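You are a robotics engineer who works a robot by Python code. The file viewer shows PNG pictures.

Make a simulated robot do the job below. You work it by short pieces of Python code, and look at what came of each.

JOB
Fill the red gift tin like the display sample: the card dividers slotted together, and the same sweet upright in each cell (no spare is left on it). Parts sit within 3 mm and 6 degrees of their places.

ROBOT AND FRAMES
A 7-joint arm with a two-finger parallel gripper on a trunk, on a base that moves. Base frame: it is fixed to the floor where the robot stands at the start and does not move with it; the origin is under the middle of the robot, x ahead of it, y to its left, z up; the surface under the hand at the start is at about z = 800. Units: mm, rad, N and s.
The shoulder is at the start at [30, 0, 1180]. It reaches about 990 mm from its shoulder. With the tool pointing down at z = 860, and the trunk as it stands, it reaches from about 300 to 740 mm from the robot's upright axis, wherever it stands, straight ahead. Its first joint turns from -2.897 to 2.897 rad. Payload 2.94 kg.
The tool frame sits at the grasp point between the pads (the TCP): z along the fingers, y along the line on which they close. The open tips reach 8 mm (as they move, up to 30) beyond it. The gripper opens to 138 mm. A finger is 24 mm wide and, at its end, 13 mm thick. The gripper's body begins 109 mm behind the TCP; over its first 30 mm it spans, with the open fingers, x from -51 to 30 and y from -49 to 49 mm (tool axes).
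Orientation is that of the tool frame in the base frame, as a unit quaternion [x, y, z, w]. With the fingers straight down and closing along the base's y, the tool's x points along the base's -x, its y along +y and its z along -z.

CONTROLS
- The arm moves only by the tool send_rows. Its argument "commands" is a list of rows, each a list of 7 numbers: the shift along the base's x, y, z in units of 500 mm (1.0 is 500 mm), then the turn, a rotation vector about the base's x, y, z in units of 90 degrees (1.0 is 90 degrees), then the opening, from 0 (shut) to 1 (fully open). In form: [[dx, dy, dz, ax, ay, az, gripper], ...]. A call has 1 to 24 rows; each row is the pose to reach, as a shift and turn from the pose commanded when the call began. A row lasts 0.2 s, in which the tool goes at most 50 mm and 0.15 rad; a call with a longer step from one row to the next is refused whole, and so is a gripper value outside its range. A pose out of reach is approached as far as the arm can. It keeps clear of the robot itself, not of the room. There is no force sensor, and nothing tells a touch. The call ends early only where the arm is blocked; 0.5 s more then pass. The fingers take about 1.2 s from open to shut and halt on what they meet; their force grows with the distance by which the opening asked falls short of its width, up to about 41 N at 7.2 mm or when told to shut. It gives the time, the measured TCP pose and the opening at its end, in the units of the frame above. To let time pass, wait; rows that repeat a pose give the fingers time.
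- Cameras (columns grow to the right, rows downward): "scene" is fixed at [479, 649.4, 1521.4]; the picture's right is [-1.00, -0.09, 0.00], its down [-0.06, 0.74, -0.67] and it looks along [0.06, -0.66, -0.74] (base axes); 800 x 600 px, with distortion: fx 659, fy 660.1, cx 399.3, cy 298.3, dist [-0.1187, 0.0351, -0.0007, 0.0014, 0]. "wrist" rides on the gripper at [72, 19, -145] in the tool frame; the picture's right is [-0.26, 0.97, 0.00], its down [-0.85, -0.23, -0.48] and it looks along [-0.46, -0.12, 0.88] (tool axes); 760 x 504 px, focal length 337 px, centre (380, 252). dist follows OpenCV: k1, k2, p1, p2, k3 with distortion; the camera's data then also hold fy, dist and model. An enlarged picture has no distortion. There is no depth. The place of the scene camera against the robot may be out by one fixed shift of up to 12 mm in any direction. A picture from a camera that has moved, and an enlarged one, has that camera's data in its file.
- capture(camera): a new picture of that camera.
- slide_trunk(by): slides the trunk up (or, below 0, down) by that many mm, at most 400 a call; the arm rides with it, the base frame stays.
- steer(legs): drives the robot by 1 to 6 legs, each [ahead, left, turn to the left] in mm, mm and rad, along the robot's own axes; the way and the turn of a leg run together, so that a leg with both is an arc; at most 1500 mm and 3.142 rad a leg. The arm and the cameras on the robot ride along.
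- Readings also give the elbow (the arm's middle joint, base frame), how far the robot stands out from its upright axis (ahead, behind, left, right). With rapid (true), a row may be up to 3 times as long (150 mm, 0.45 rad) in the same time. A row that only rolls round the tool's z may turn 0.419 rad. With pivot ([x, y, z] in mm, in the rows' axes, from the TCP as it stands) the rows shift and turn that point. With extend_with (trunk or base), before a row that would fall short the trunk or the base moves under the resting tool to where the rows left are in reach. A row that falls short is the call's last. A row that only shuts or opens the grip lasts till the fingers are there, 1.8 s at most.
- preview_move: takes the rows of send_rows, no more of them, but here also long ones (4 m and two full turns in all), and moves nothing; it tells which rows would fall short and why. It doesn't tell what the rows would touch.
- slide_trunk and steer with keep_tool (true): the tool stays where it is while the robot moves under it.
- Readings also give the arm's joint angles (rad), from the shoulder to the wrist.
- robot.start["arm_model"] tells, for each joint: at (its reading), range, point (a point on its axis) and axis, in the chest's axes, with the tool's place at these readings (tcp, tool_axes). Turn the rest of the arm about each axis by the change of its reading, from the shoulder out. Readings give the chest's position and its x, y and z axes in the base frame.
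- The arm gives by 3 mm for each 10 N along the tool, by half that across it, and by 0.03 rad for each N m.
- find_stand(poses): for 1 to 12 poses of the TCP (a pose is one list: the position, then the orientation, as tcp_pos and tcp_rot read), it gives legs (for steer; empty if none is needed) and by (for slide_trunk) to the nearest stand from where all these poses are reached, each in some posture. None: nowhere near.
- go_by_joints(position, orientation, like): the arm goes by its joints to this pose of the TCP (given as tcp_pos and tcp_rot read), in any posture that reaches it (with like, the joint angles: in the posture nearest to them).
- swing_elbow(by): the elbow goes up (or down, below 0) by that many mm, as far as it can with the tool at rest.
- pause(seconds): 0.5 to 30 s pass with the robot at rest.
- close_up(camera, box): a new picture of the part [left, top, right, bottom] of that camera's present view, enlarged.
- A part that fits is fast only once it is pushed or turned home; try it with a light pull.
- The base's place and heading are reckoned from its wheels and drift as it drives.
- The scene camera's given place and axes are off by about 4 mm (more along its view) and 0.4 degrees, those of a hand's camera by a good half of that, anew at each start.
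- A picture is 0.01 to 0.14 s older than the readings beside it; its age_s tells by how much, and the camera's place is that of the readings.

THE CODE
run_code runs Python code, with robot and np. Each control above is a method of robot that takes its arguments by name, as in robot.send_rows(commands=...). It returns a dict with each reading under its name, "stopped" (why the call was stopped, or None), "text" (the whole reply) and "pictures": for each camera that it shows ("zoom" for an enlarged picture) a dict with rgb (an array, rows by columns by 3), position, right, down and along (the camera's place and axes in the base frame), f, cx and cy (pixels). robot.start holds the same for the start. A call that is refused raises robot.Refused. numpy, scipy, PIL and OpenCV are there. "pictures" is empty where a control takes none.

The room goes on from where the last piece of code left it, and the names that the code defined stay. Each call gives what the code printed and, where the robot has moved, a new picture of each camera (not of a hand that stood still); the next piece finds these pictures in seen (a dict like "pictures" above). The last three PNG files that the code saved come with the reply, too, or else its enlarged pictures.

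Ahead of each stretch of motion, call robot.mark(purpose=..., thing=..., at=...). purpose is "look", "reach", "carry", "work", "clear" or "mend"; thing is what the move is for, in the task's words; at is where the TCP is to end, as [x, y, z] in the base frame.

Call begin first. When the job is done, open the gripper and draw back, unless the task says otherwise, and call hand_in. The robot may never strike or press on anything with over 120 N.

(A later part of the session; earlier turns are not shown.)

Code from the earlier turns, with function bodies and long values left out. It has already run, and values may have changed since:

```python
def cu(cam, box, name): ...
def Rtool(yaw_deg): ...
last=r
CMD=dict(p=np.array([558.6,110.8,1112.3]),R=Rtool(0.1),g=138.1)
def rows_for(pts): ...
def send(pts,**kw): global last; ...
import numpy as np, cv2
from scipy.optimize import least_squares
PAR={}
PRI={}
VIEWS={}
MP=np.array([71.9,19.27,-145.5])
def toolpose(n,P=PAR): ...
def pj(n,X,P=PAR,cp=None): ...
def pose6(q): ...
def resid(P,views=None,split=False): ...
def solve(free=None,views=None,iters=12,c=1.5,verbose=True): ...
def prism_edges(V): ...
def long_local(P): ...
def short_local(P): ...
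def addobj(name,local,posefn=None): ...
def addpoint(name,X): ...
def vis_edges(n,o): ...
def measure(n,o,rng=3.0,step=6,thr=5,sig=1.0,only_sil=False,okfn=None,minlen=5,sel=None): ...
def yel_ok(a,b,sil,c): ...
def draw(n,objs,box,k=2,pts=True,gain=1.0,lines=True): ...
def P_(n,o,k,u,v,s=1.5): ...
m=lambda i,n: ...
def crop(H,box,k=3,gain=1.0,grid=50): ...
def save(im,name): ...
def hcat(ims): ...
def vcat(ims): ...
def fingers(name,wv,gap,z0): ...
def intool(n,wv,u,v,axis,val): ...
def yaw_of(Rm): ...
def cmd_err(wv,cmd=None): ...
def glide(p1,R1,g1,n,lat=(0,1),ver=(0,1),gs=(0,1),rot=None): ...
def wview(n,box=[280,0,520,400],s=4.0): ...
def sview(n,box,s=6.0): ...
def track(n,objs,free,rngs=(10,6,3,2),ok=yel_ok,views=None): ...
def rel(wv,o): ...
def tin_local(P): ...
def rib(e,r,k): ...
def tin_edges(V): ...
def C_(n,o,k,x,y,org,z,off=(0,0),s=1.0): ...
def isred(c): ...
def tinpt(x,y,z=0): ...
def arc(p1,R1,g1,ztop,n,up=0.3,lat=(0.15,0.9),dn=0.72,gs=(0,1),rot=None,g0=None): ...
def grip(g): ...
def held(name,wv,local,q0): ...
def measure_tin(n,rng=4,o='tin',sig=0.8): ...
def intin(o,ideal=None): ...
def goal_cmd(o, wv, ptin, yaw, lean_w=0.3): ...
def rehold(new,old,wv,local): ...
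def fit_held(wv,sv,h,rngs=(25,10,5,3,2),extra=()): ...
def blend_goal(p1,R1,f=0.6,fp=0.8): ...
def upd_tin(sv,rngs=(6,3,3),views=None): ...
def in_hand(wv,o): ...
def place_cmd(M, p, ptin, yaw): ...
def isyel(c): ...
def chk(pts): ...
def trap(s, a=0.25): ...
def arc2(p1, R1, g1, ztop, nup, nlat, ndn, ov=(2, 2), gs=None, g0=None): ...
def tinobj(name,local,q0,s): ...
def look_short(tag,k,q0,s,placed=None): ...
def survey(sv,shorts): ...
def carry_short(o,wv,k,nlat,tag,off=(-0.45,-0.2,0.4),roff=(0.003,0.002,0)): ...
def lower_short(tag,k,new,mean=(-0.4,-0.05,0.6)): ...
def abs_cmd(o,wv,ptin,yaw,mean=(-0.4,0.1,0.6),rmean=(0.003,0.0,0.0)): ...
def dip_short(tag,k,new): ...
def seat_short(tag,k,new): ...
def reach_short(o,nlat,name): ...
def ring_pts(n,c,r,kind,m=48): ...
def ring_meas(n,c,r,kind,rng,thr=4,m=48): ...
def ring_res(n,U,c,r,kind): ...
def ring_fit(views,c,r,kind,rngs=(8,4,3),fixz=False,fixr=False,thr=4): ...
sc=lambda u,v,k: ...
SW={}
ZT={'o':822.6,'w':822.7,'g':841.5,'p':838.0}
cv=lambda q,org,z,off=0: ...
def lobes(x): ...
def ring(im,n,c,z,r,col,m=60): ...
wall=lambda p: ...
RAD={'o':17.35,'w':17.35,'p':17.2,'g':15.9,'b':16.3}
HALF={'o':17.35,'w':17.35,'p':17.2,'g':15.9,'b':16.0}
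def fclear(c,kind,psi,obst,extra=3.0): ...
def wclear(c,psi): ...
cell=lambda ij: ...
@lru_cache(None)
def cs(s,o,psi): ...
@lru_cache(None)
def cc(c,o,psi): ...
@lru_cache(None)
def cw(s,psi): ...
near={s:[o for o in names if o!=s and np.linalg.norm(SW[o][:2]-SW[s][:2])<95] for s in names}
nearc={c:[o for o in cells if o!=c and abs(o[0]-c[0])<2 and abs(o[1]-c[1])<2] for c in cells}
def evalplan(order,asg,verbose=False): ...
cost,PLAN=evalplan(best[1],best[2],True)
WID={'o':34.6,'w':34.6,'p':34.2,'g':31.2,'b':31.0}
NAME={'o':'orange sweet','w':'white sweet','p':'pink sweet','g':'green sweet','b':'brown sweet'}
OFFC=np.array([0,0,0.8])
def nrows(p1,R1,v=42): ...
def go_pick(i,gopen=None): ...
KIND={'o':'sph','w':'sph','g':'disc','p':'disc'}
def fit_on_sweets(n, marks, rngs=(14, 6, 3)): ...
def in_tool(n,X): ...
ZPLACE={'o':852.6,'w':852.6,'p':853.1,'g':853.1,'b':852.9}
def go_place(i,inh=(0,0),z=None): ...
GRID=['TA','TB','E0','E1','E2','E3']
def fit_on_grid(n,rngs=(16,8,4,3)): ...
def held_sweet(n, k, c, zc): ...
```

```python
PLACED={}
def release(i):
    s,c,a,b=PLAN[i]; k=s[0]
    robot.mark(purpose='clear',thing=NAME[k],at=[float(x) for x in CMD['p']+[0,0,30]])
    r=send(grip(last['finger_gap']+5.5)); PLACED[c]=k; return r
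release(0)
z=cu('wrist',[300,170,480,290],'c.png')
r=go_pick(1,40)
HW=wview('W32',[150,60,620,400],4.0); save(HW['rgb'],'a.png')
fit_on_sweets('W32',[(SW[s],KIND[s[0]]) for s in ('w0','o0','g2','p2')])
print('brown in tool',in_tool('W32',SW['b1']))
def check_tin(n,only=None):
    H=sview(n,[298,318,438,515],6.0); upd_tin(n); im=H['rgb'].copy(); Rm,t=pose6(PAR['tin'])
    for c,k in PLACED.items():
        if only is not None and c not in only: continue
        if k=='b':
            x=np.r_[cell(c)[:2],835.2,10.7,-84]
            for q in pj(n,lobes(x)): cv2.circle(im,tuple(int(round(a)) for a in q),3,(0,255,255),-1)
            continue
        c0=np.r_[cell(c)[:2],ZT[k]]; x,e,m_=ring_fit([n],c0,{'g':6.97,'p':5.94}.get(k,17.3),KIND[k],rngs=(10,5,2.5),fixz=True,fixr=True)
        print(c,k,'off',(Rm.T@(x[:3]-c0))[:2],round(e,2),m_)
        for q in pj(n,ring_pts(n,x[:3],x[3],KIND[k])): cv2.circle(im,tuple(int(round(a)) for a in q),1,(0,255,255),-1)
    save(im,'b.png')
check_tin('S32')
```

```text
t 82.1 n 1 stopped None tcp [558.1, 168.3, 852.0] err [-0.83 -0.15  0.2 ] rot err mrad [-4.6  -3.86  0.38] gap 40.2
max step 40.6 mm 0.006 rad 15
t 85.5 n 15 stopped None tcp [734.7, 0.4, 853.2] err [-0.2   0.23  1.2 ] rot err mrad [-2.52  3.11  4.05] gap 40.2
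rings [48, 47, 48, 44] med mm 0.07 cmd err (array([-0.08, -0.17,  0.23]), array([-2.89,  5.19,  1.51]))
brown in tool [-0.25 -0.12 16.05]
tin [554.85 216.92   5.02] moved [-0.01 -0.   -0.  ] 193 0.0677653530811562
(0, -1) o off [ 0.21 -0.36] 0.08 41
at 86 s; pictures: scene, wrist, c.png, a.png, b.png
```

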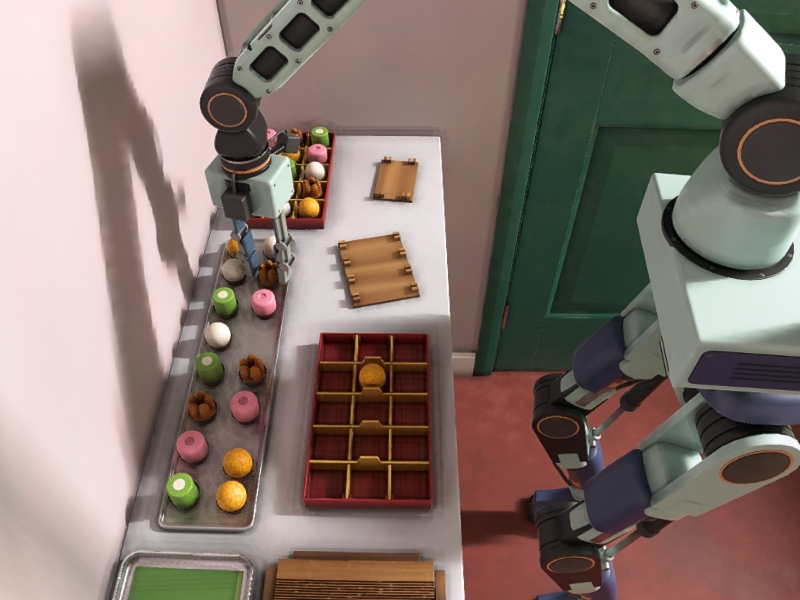

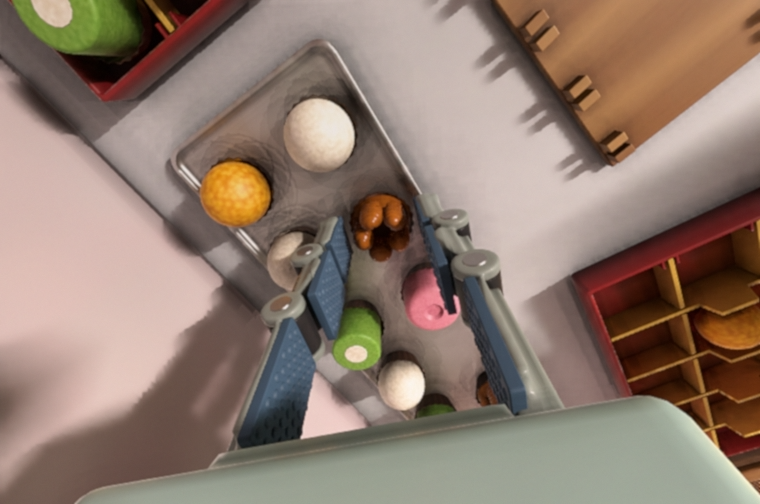

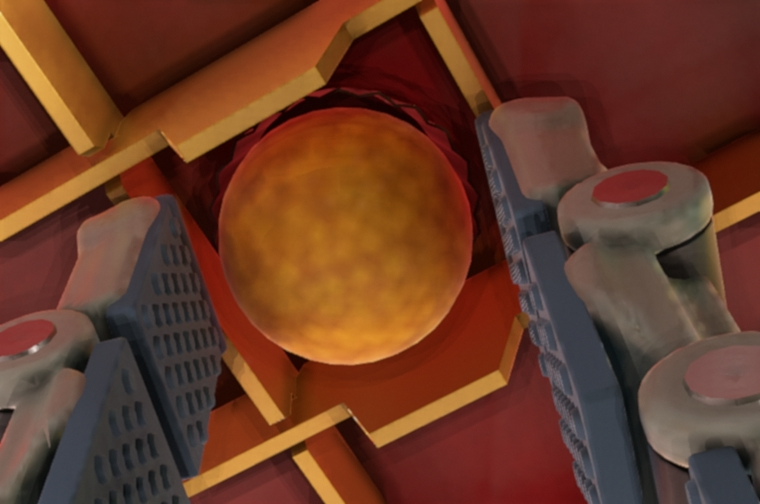

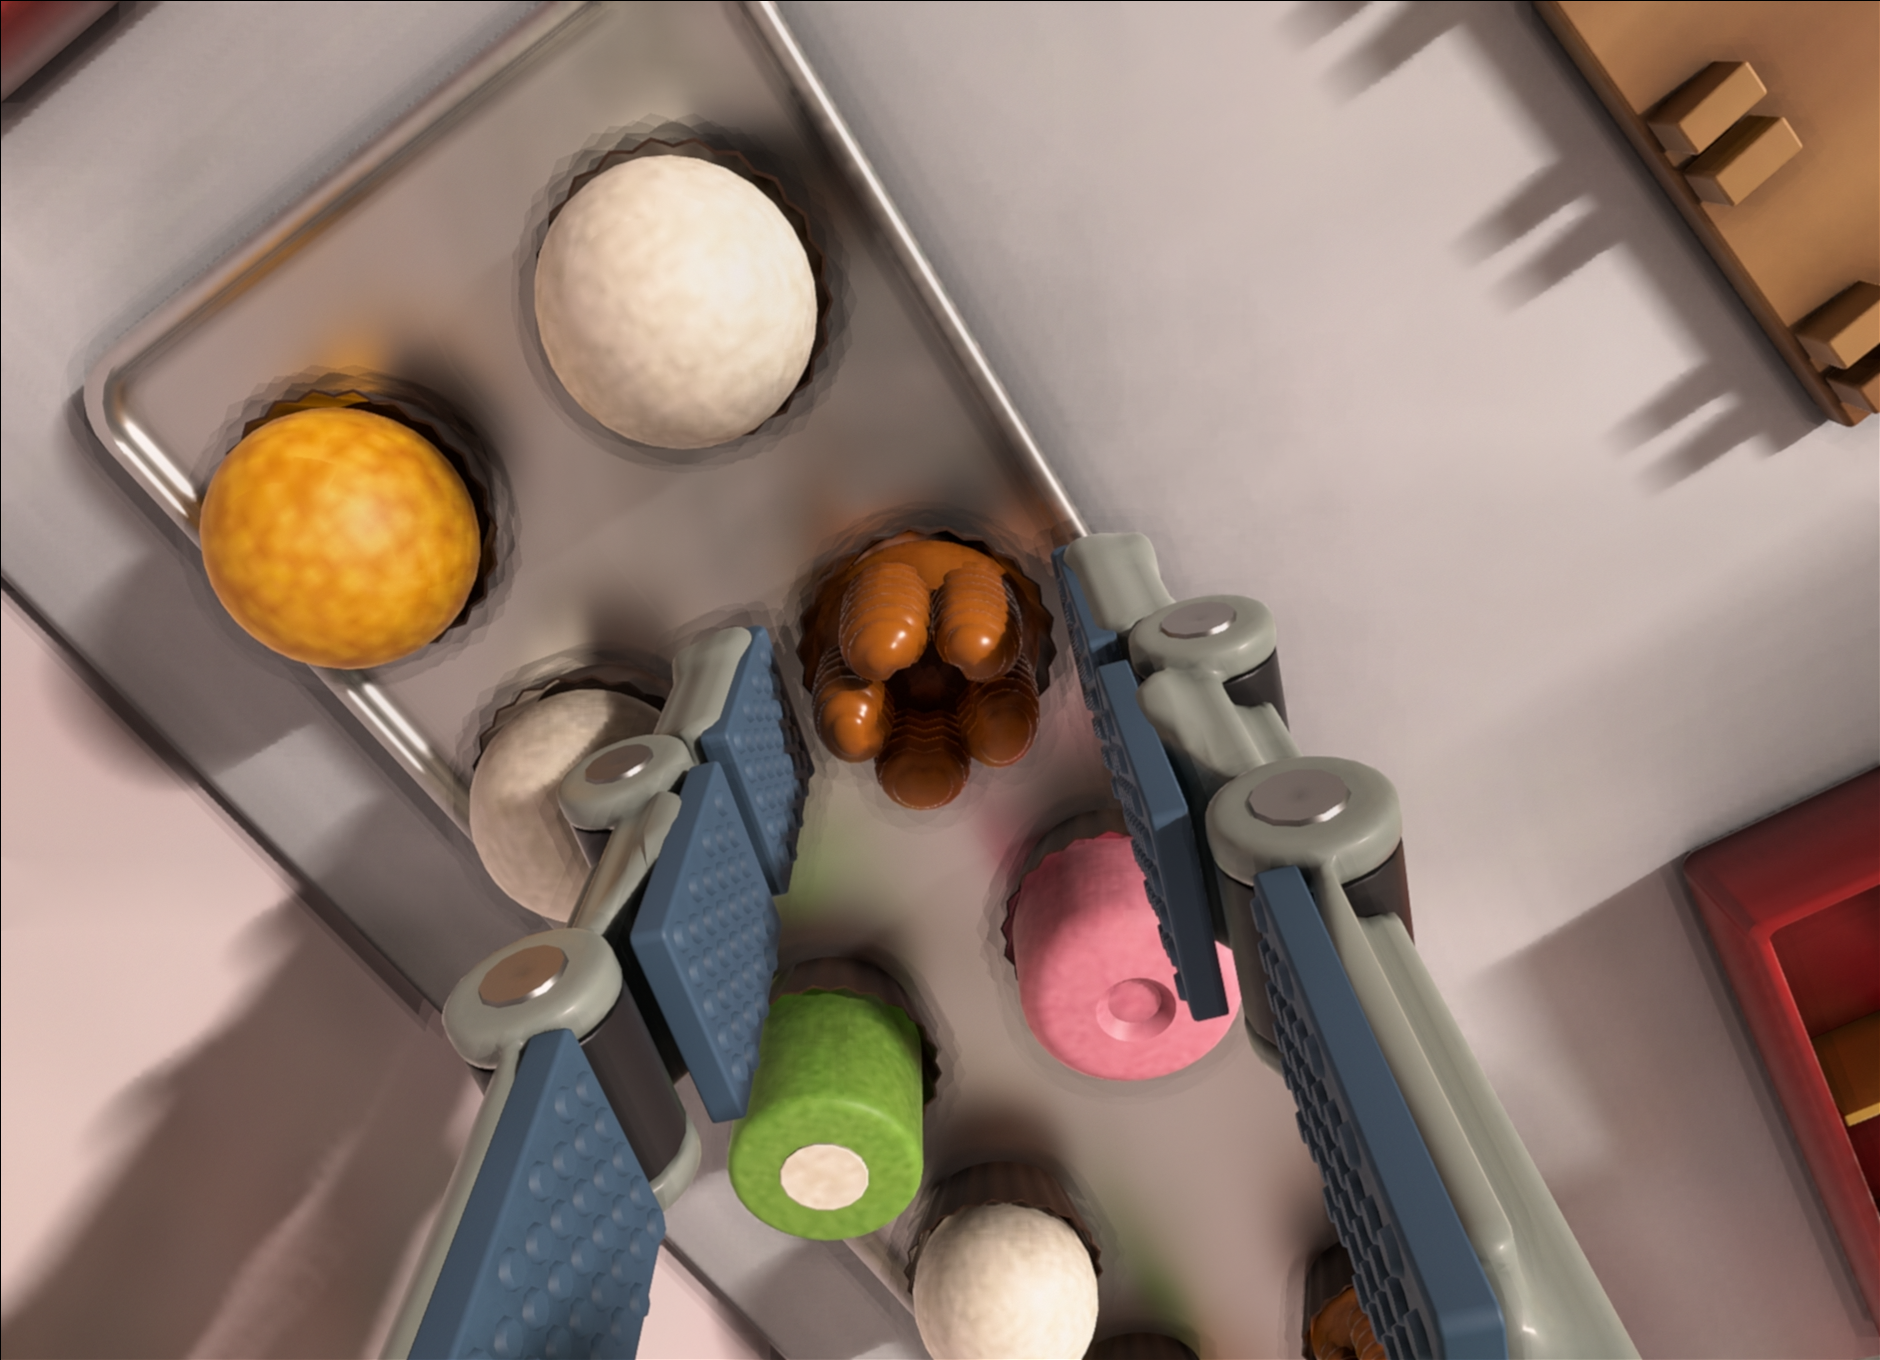

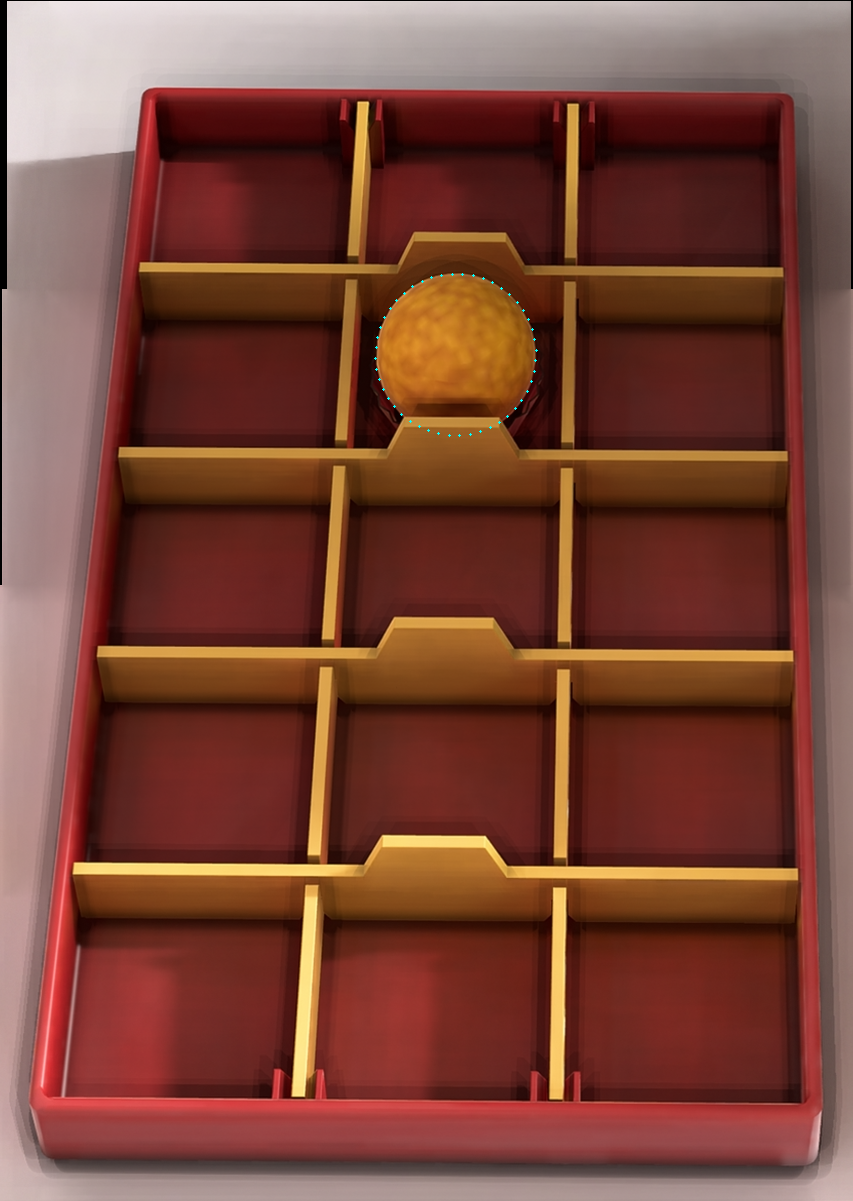

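```python
z0=robot.close_up(camera='wrist',box=[310,170,460,280])['pictures']['zoom']
r=send(grip(28.6))
z1_=robot.close_up(camera='wrist',box=[310,170,460,280])['pictures']['zoom']
save(hcat([z0['rgb'],z1_['rgb']]),'a.png')
```

```text
t 86.7 n 1 stopped None tcp [734.3, 0.2, 853.4] err [-0.6   0.03  1.4 ] rot err mrad [ 1.26 -1.55  4.05] gap 34.6
at 87 s; pictures: scene, wrist, a.png
```

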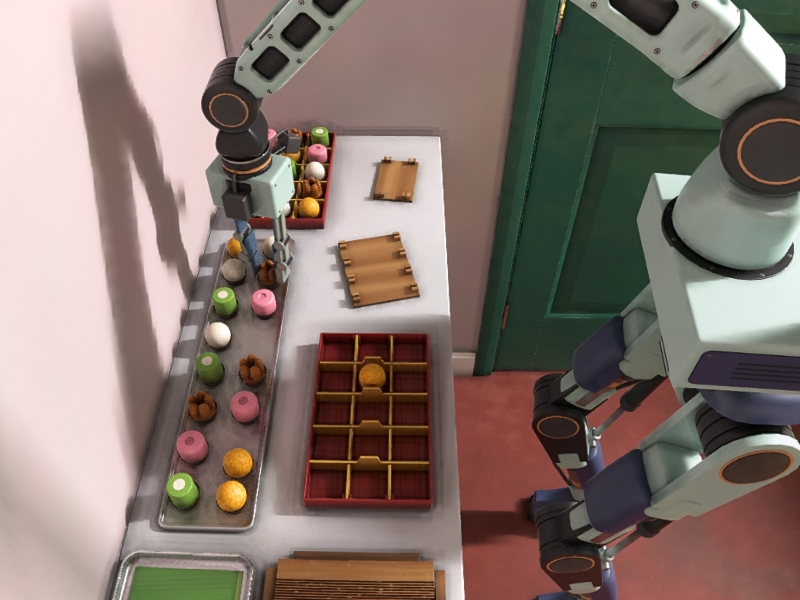

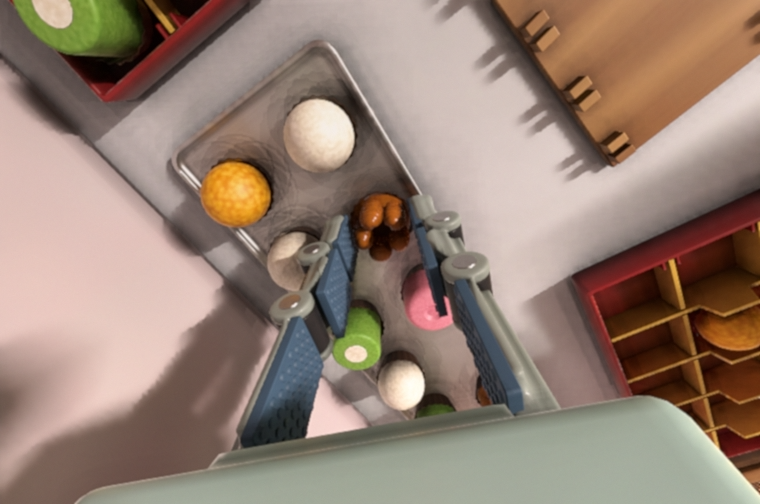

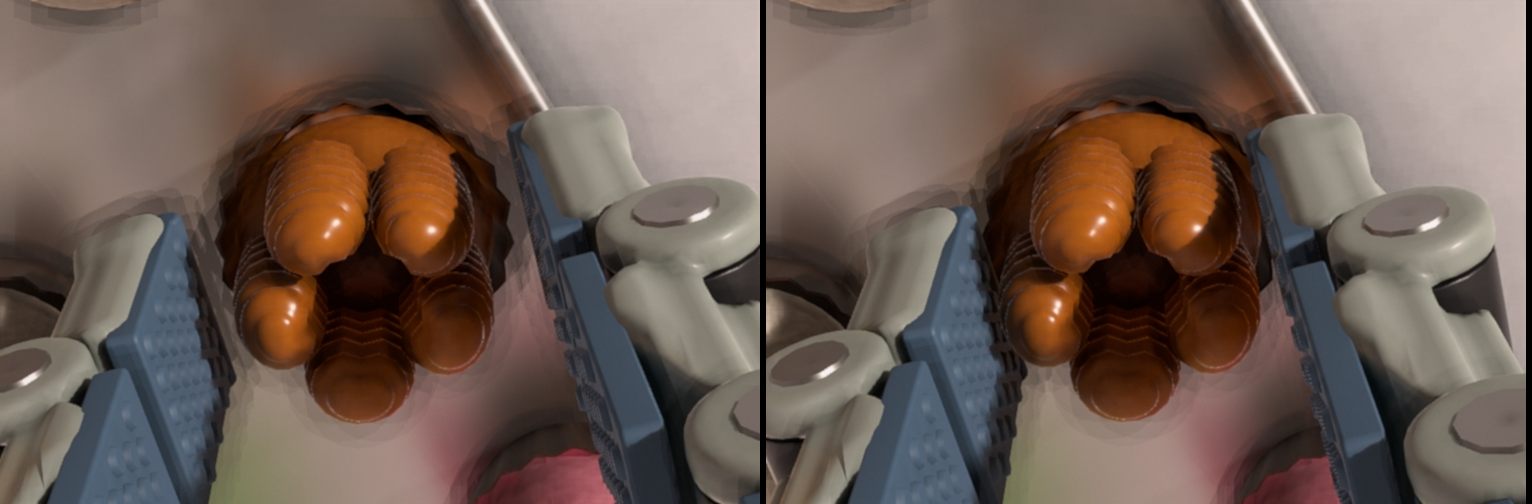

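```python
for k in 'owpgb': RAD[k]=17.4; HALF[k]=17.35; WID[k]=34.7
cs.cache_clear(); cc.cache_clear()
left=set(SW); done=set()
for s,c,a,b in PLAN:
    left.discard(s)
    print(s,c,a,b,'pick %.1f place %.1f'%(min([cs(s,o,a) for o in near[s] if o in left]+[99]),min([cc(c,o,b) for o in nearc[c] if o in done]+[cc(c,None,b)]))); done.add(c)
r=go_place(1,(-0.25,-0.1),z=852.6)
HW=wview('W33',[200,60,600,400],4.0); fit_on_grid('W33')
Rt,pt=toolpose('W33'); print('brown from cell',pose6(PAR['tin'])[0].T@(pt+Rt@[-0.25,-0.1,49.0]-cell(PLAN[1][1])),'TCP z',pt[2])
z2_=robot.close_up(camera='wrist',box=[310,170,460,280])['pictures']['zoom']
save(hcat([z1_['rgb'],z2_['rgb']]),'a.png')
```

```text
o3 (0, -1) 50.0 80.0 pick 11.1 place 6.4
b1 (0, -2) 78.0 78.0 pick 3.7 place 6.4
w3 (0, 2) 80.0 80.0 pick 26.5 place 6.4
p6 (0, 1) 80.0 80.0 pick 10.9 place 6.4
g4 (0, 0) 80.0 80.0 pick 3.3 place 6.4
b4 (1, 0) 42.0 42.0 pick 8.8 place 6.4
b5 (-1, 1) 42.0 42.0 pick 15.3 place 6.0
g7 (1, 2) 50.0 50.0 pick 10.6 place 4.9
o7 (-1, 2) 60.0 50.0 pick 5.6 place 4.9
o6 (1, 1) 50.0 50.0 pick 29.7 place 4.9
p5 (-1, -1) 50.0 50.0 pick 99.0 place 4.9
p2 (1, -2) 50.0 50.0 pick 10.9 place 4.9
w1 (1, -1) 50.0 50.0 pick 4.9 place 4.9
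g2 (-1, -2) 50.0 50.0 pick 99.0 place 4.9
w0 (-1, 0) 50.0 50.0 pick 11.1 place 4.9
max step 34.9 mm 0.000 rad 16
t 90.3 n 16 stopped None tcp [563.9, 120.7, 852.8] err [0.73 0.39 1.  ] rot err mrad [ 1.26 -1.55  4.05] gap 34.6
[22, 51, 133, 91, 111, 104, 68] med 0.24 cmd err (array([0.08, 0.36, 0.08]), array([0.94, 1.87, 3.19]))
brown from cell [ 0.02  0.41 -0.31] TCP z 851.8805234672649
at 90 s; pictures: scene, wrist, a.png
```

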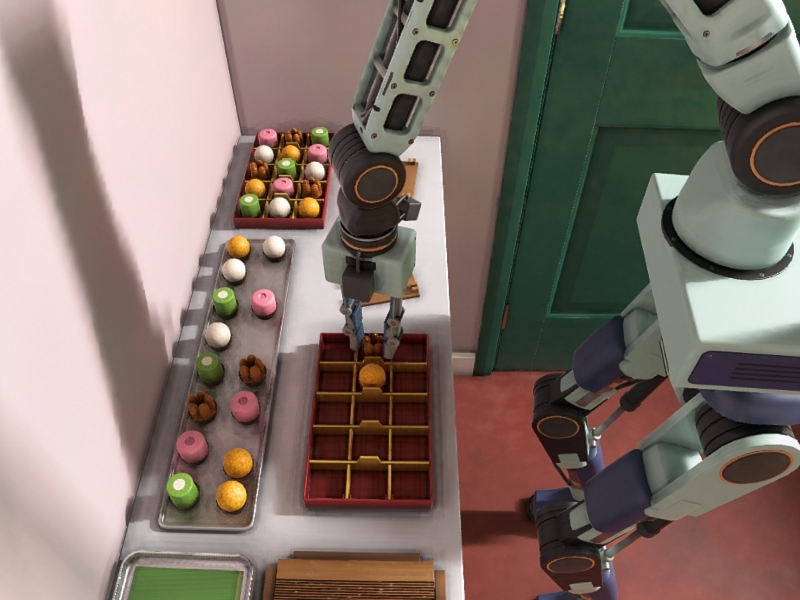

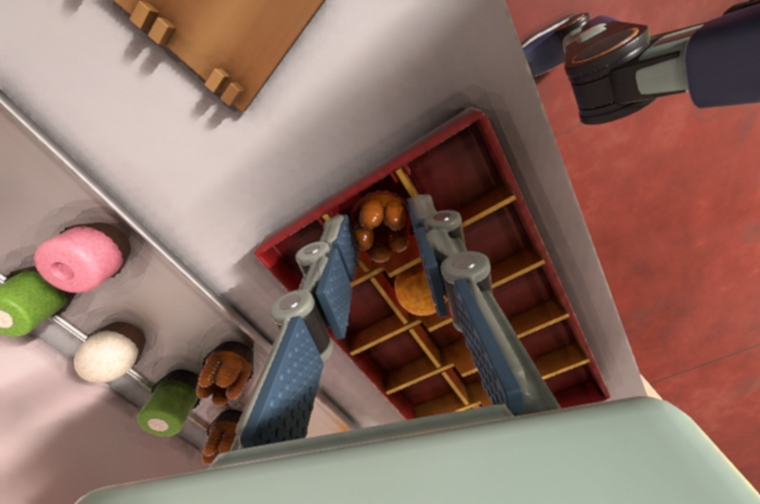

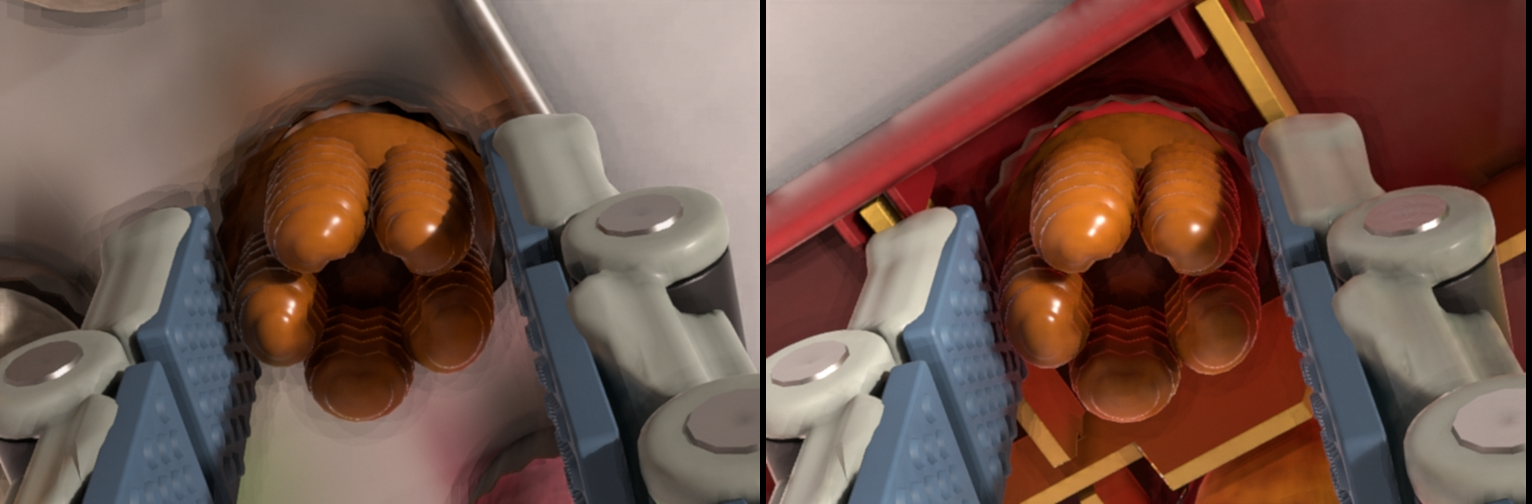

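```python
LEFT=set(SW)-{'o3','b1'}; INH={}
def pick_check(i):
    s,c,a,b=PLAN[i]; n='Wp%d'%i; wview(n,[170,70,600,390],3.0)
    H=VIEWS[n]['H']; ms=[]
    for o in LEFT:
        if o[0]=='b': continue
        t=in_tool(n,SW[o]); q=pj(n,SW[o][:3])[0]
        if not(30<q[0]<H['rgb'].shape[1]-30 and 30<q[1]<H['rgb'].shape[0]-30): continue
        # skip those hidden by a finger
        cam=MP+PAR['he'][:3]; hid=False
        for xx in (-12,0,12):
            w=(xx-cam[0])/(t[0]-cam[0]) if abs(t[0]-cam[0])>1 else -1
            if 0<w<1 and o!=s:
                P_=cam+(t-cam)*w
                if 12<abs(P_[1])<48 or P_[2]<-100: hid=True
        if not hid: ms.append(o)
    print(ms,end=' ')
    if ms: fit_on_sweets(n,[(SW[o],KIND[o[0]]) for o in ms],rngs=(10,5,2.5))
    t=in_tool(n,SW[s]); print(s,'in tool',t,'TCP z %.1f'%toolpose(n)[1][2]); INH[i]=(t,toolpose(n)[1][2])
    return t
def close_on(i):
    s=PLAN[i][0]; r=send(grip(32.6)); LEFT.discard(s); return r['finger_gap']
def place_check(i):
    s,c,a,b=PLAN[i]; k=s[0]; n='Wq%d'%i; wview(n,[190,50,600,390],3.0); fit_on_grid(n,rngs=(10,6,3,2.5))
    t,zp=INH[i]; Rt,pt=toolpose(n); Rm=pose6(PAR['tin'])[0]
    if k=='b': d=Rm.T@(pt+Rt@[t[0],-0.1,zp-803.2]-cell(c)); print('brown base from cell',d,'TCP z %.1f'%pt[2])
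    else:
        x=held_sweet(n,k,c,t[2]); d=Rm.T@(x[:3]-cell(c)); d[2]=pt[2]-zp
    return d
def to_cell(i):
    t,zp=INH[i]; k=PLAN[i][0][0]
    return go_place(i,(t[0],-0.1),z=max(852.7,zp+0.1))
OFFP=np.array([0,-0.1,0.6]); OFFC=np.array([0.15,0.15,0.55])
release(1); go_pick(2); pick_check(2); check_tin('S34')
z=cu('scene',[120,120,300,370],'a.png')
```

```text
t 90.9 n 1 stopped None tcp [563.9, 120.6, 853.1] err [0.73 0.29 1.3 ] rot err mrad [ 1.26 -1.55  4.05] gap 40.4
max step 41.3 mm 0.007 rad 14
t 94.0 n 14 stopped None tcp [779.4, 119.9, 848.2] err [-0.39 -1.15  0.1 ] rot err mrad [ 2.82 -0.25  0.38] gap 40.4
['w3', 'g2'] rings [46, 48] med mm 0.07 cmd err (array([-0.07, -1.27,  0.74]), array([ 1.54, -0.09, -2.85]))
w3 in tool [-1.12  0.14 25.99] TCP z 848.8
tin [554.85 216.92   5.02] moved [ 0. -0.  0.] 192 0.06433726626313163
(0, -1) o off [ 0.21 -0.36] 0.08 41
at 94 s; pictures: scene, wrist, b.png, a.png
```

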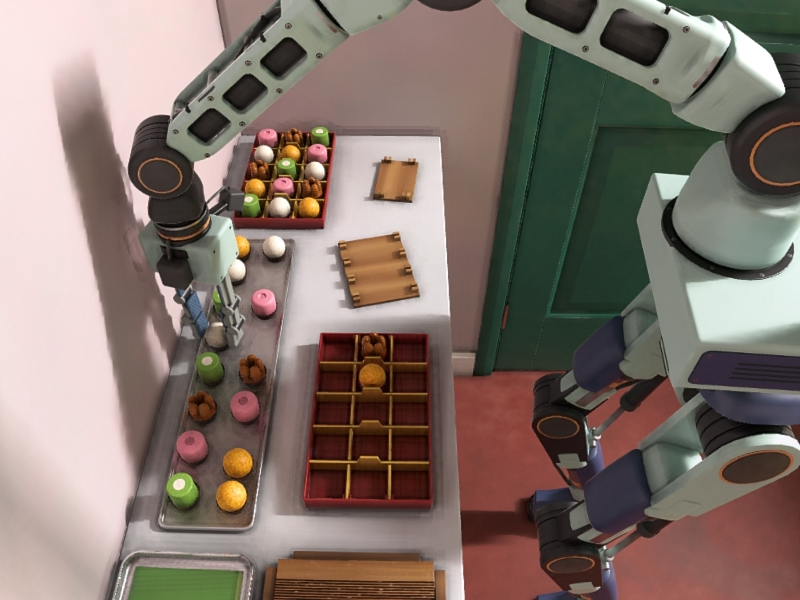

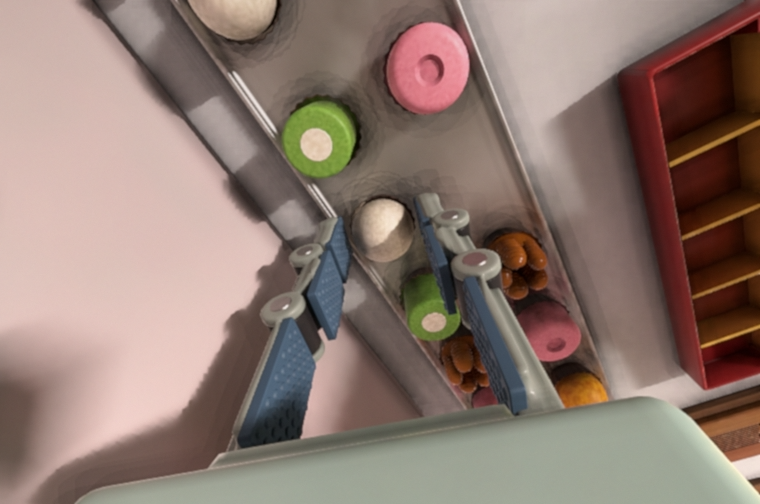

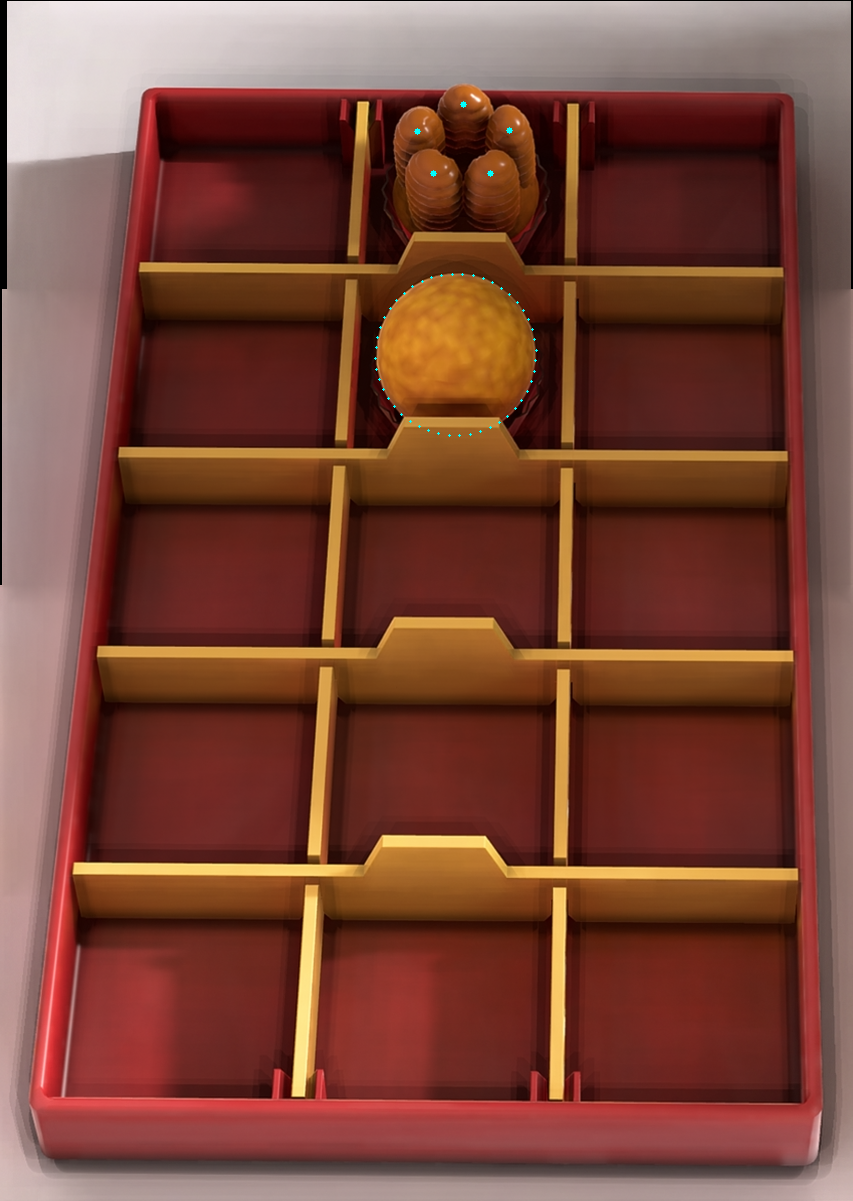

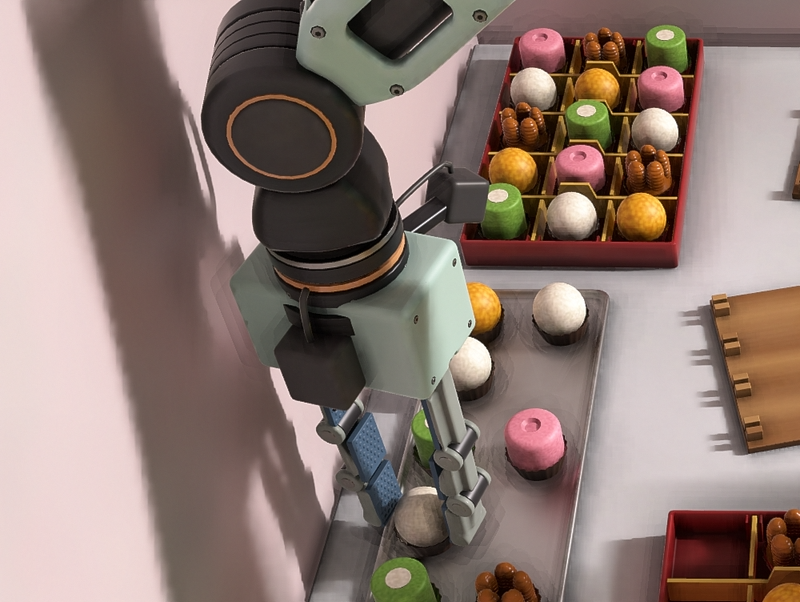

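```python
def cycle(i,nxt=True):
    t,zp=INH[i]; assert abs(t[0])<3 and abs(t[1])<2, 'pick off'
    g=close_on(i); assert 33.4<g<36, 'grip width %s'%g
    r=to_cell(i); assert r['stopped'] is None and 33.4<r['finger_gap']<36
    d=place_check(i); assert np.hypot(*d[:2])<1.6 and -1.2<d[2]<5, 'place off'
    release(i)
    if nxt:
        r=go_pick(i+1); assert r['stopped'] is None; pick_check(i+1)
cycle(2); check_tin('S35')
```

```text
t 94.6 n 1 stopped None tcp [779.5, 119.8, 848.4] err [-0.29 -1.25  0.3 ] rot err mrad [ 2.57 -3.06  0.38] gap 35.2
max step 36.6 mm 0.000 rad 19
t 98.7 n 19 stopped None tcp [545.9, 310.7, 852.1] err [-0.02 -1.57 -0.05] rot err mrad [ 2.82 -0.25  0.38] gap 35.2
[43, 102, 111, 0, 0, 111, 190] med 0.3 cmd err (array([-0.49, -0.27,  0.57]), array([ 3.75, -0.99, -1.73]))
held: in tool [-0.96 -0.17 25.86] from cell centre [-0.61 -0.43 23.67] fit 0.07 48 TCP z 852.7
t 99.3 n 1 stopped None tcp [545.9, 310.7, 852.2] err [-0.02 -1.57  0.05] rot err mrad [ 2.82 -0.25  0.38] gap 40.9
max step 41.6 mm 0.000 rad 14
t 102.4 n 14 stopped None tcp [763.3, 294.5, 852.5] err [-0.16  0.24  0.2 ] rot err mrad [ 1.29 -1.53  0.38] gap 40.7
['p6', 'o6'] rings [48, 43] med mm 0.03 cmd err (array([-0.01, -0.78,  1.04]), array([ 0.62, -1.1 , -2.17]))
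p6 in tool [-0.66  0.12 15.33] TCP z 853.3
tin [554.85 216.92   5.03] moved [-0. -0.  0.] 192 0.0695629360625513
(0, -1) o off [ 0.21 -0.36] 0.08 41
(0, 2) w off [-0.68 -0.53] 0.06 48
at 102 s; pictures: scene, wrist, b.png
```

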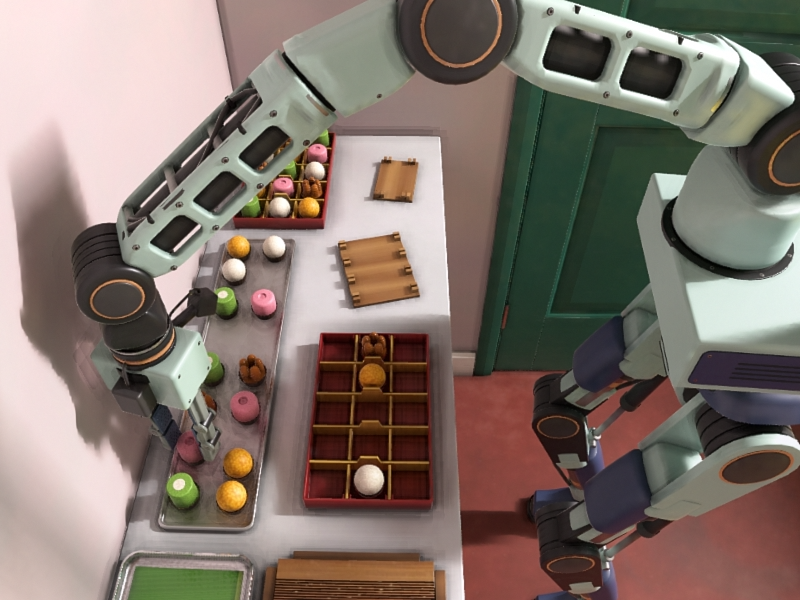

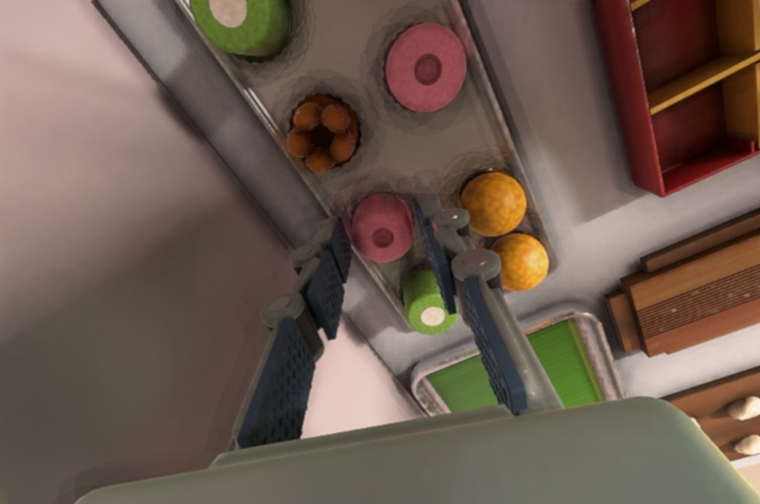

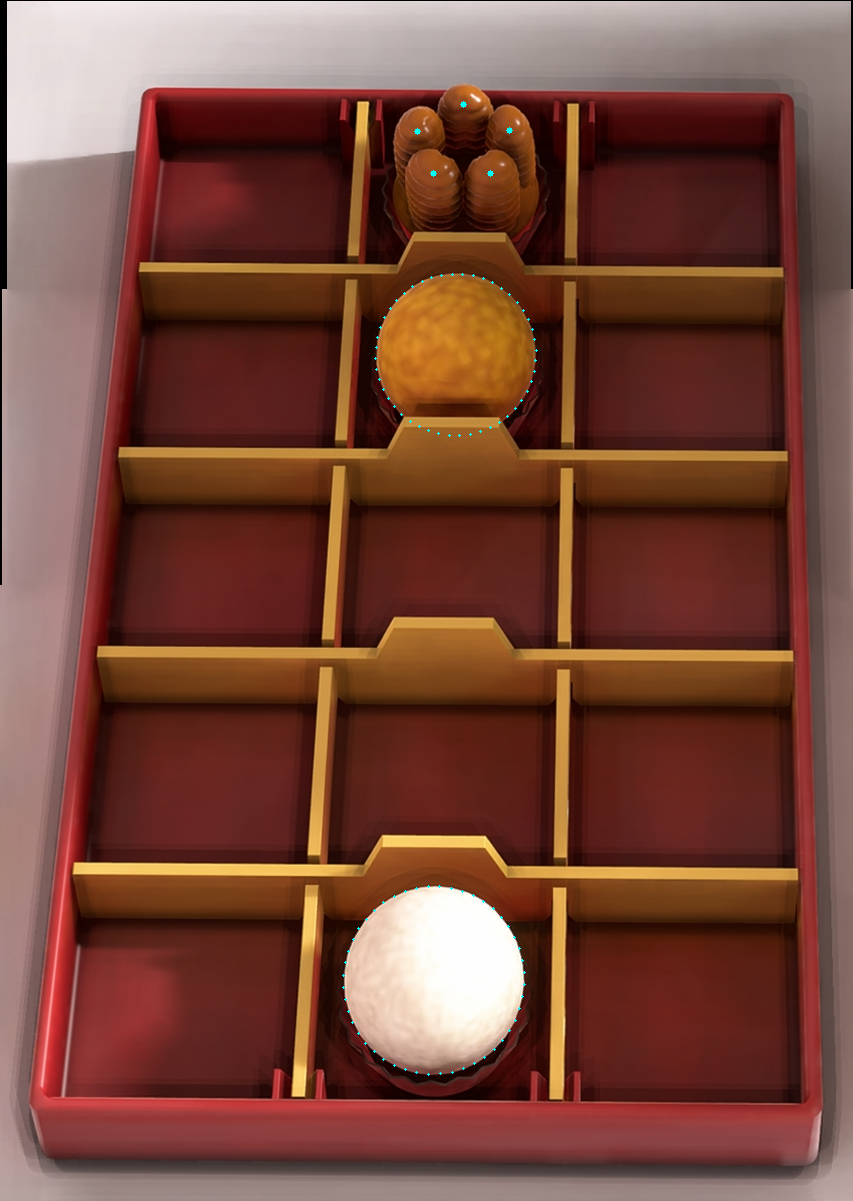

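```python
OFFP=np.array([0,-0.6,0.8]); OFFC=np.array([-0.05,0.0,0.55])
cycle(3); check_tin('S36')
```

```text
t 103.0 n 1 stopped None tcp [763.3, 294.6, 852.6] err [-0.16  0.34  0.3 ] rot err mrad [ 1.29 -1.53  0.38] gap 34.5
max step 35.8 mm 0.000 rad 16
t 106.6 n 16 stopped None tcp [550.7, 264.8, 853.4] err [0.27 0.17 0.51] rot err mrad [ 2.82 -0.25  0.38] gap 34.5
[59, 69, 135, 0, 110, 137, 71] med 0.31 cmd err (array([ 0.01, -0.36,  0.2 ]), array([ 3.21, -0.98, -0.42]))
held: in tool [-0.49 -0.13 15.33] from cell centre [ 0.03 -0.47 34.56] fit 0.01 47 TCP z 853.1
t 107.1 n 1 stopped None tcp [550.7, 264.8, 853.3] err [0.27 0.17 0.41] rot err mrad [ 2.82 -0.25  0.38] gap 39.8
max step 39.9 mm 0.000 rad 15
t 110.4 n 15 stopped None tcp [774.3, 178.5, 852.5] err [ 0.03 -0.77  0.4 ] rot err mrad [1.53 1.29 0.38] gap 39.8
['g4'] rings [48] med mm 0.05 cmd err (array([-0.09, -0.99,  0.22]), array([ 1.16,  1.54, -0.84]))
g4 in tool [-0.4  -0.04 10.69] TCP z 852.3
tin [554.85 216.92   5.02] moved [-0.  0. -0.] 188 0.06581763347480318
(0, -1) o off [ 0.21 -0.36] 0.08 41
(0, 2) w off [-0.69 -0.53] 0.06 48
(0, 1) p off [ 0.1  -0.72] 0.02 48
at 110 s; pictures: scene, wrist, b.png
```

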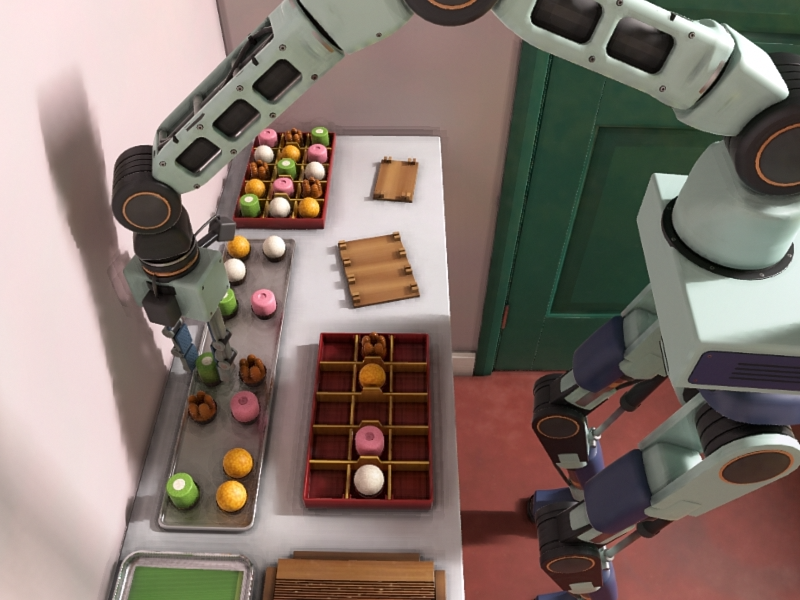

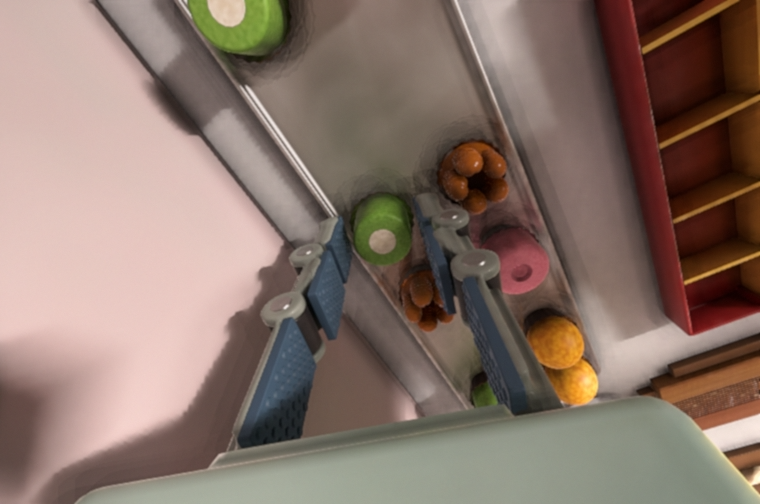

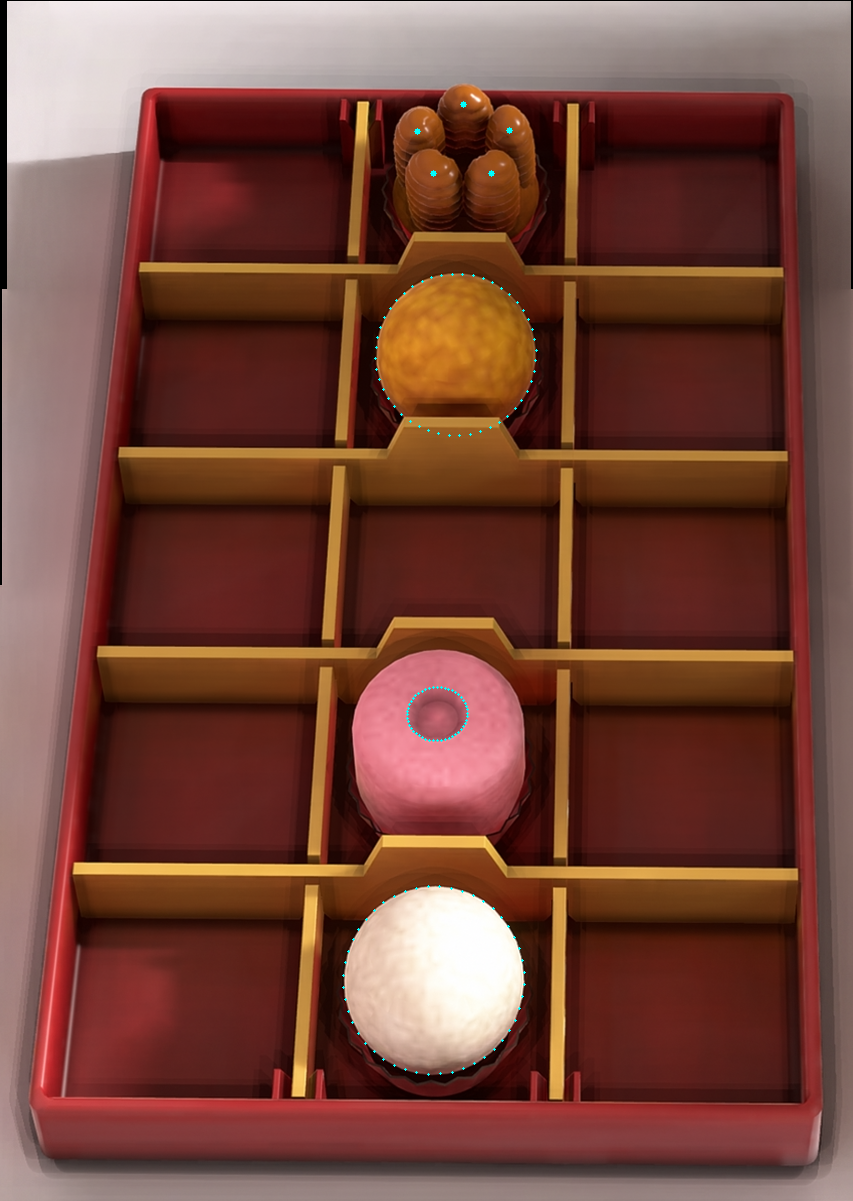

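```python
GC={'o':32.7,'w':32.7,'p':32.5,'g':29.6,'b':32.5}; GW={'o':(33.6,36),'w':(33.6,36),'p':(33.4,36),'g':(30.6,36),'b':(33.4,36)}
def close_on(i):
    s=PLAN[i][0]; r=send(grip(GC[s[0]])); LEFT.discard(s); return r['finger_gap']
def cycle(i,nxt=True):
    k=PLAN[i][0][0]; lo,hi=GW[k]
    t,zp=INH[i]; assert abs(t[0])<3 and abs(t[1])<2, 'pick off'
    g=close_on(i); assert lo<g<hi, 'grip width %s'%g
    r=to_cell(i); assert r['stopped'] is None and lo<r['finger_gap']<hi
    d=place_check(i); assert np.hypot(*d[:2])<1.6 and -1.2<d[2]<5, 'place off'
    release(i)
    if nxt:
        r=go_pick(i+1); assert r['stopped'] is None; pick_check(i+1)
OFFC=np.array([-0.05,-0.25,0.5]); OFFP=np.array([0,-0.5,0.6])
cycle(4); check_tin('S37')
```

```text
t 111.3 n 1 stopped None tcp [774.1, 179.1, 852.1] err [-0.17 -0.17  0.  ] rot err mrad [ 1.29 -1.53  0.38] gap 34.2
max step 37.1 mm 0.000 rad 16
t 115.0 n 16 stopped None tcp [552.3, 215.4, 852.8] err [-2.42 -1.5   0.6 ] rot err mrad [ 1.29 -1.53  0.38] gap 34.2
[58, 73, 172, 133, 130, 68, 110] med 0.27 cmd err (array([-1.  , -0.17,  0.82]), array([ 2.44, -1.6 , -0.86]))
held: in tool [-0.9  -0.24 11.71] from cell centre [-0.65  0.63 38.12] fit 0.03 48 TCP z 853.0
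t 115.6 n 1 stopped None tcp [552.4, 215.4, 852.7] err [-2.32 -1.5   0.5 ] rot err mrad [ 1.29 -1.53  0.38] gap 39.4
max step 32.3 mm 0.126 rad 14
t 118.7 n 14 stopped None tcp [718.1, 173.8, 851.8] err [-0.51 -0.07 -0.3 ] rot err mrad [-3.73 -1.43 -0.99] gap 39.4
['o6'] rings [29] med mm 0.10 cmd err (array([-0.54,  0.35,  0.  ]), array([-4.62, -1.11, -2.06]))
b4 in tool [ 0.13 -0.93 15.65] TCP z 852.1
tin [554.85 216.92   5.03] moved [ 0. -0.  0.] 191 0.06510286830811085
(0, -1) o off [ 0.21 -0.37] 0.09 42
(0, 2) w off [-0.69 -0.53] 0.06 48
(0, 1) p off [ 0.1  -0.71] 0.01 48
(0, 0) g off [-0.8  -0.05] 0.07 48
at 119 s; pictures: scene, wrist, b.png
```

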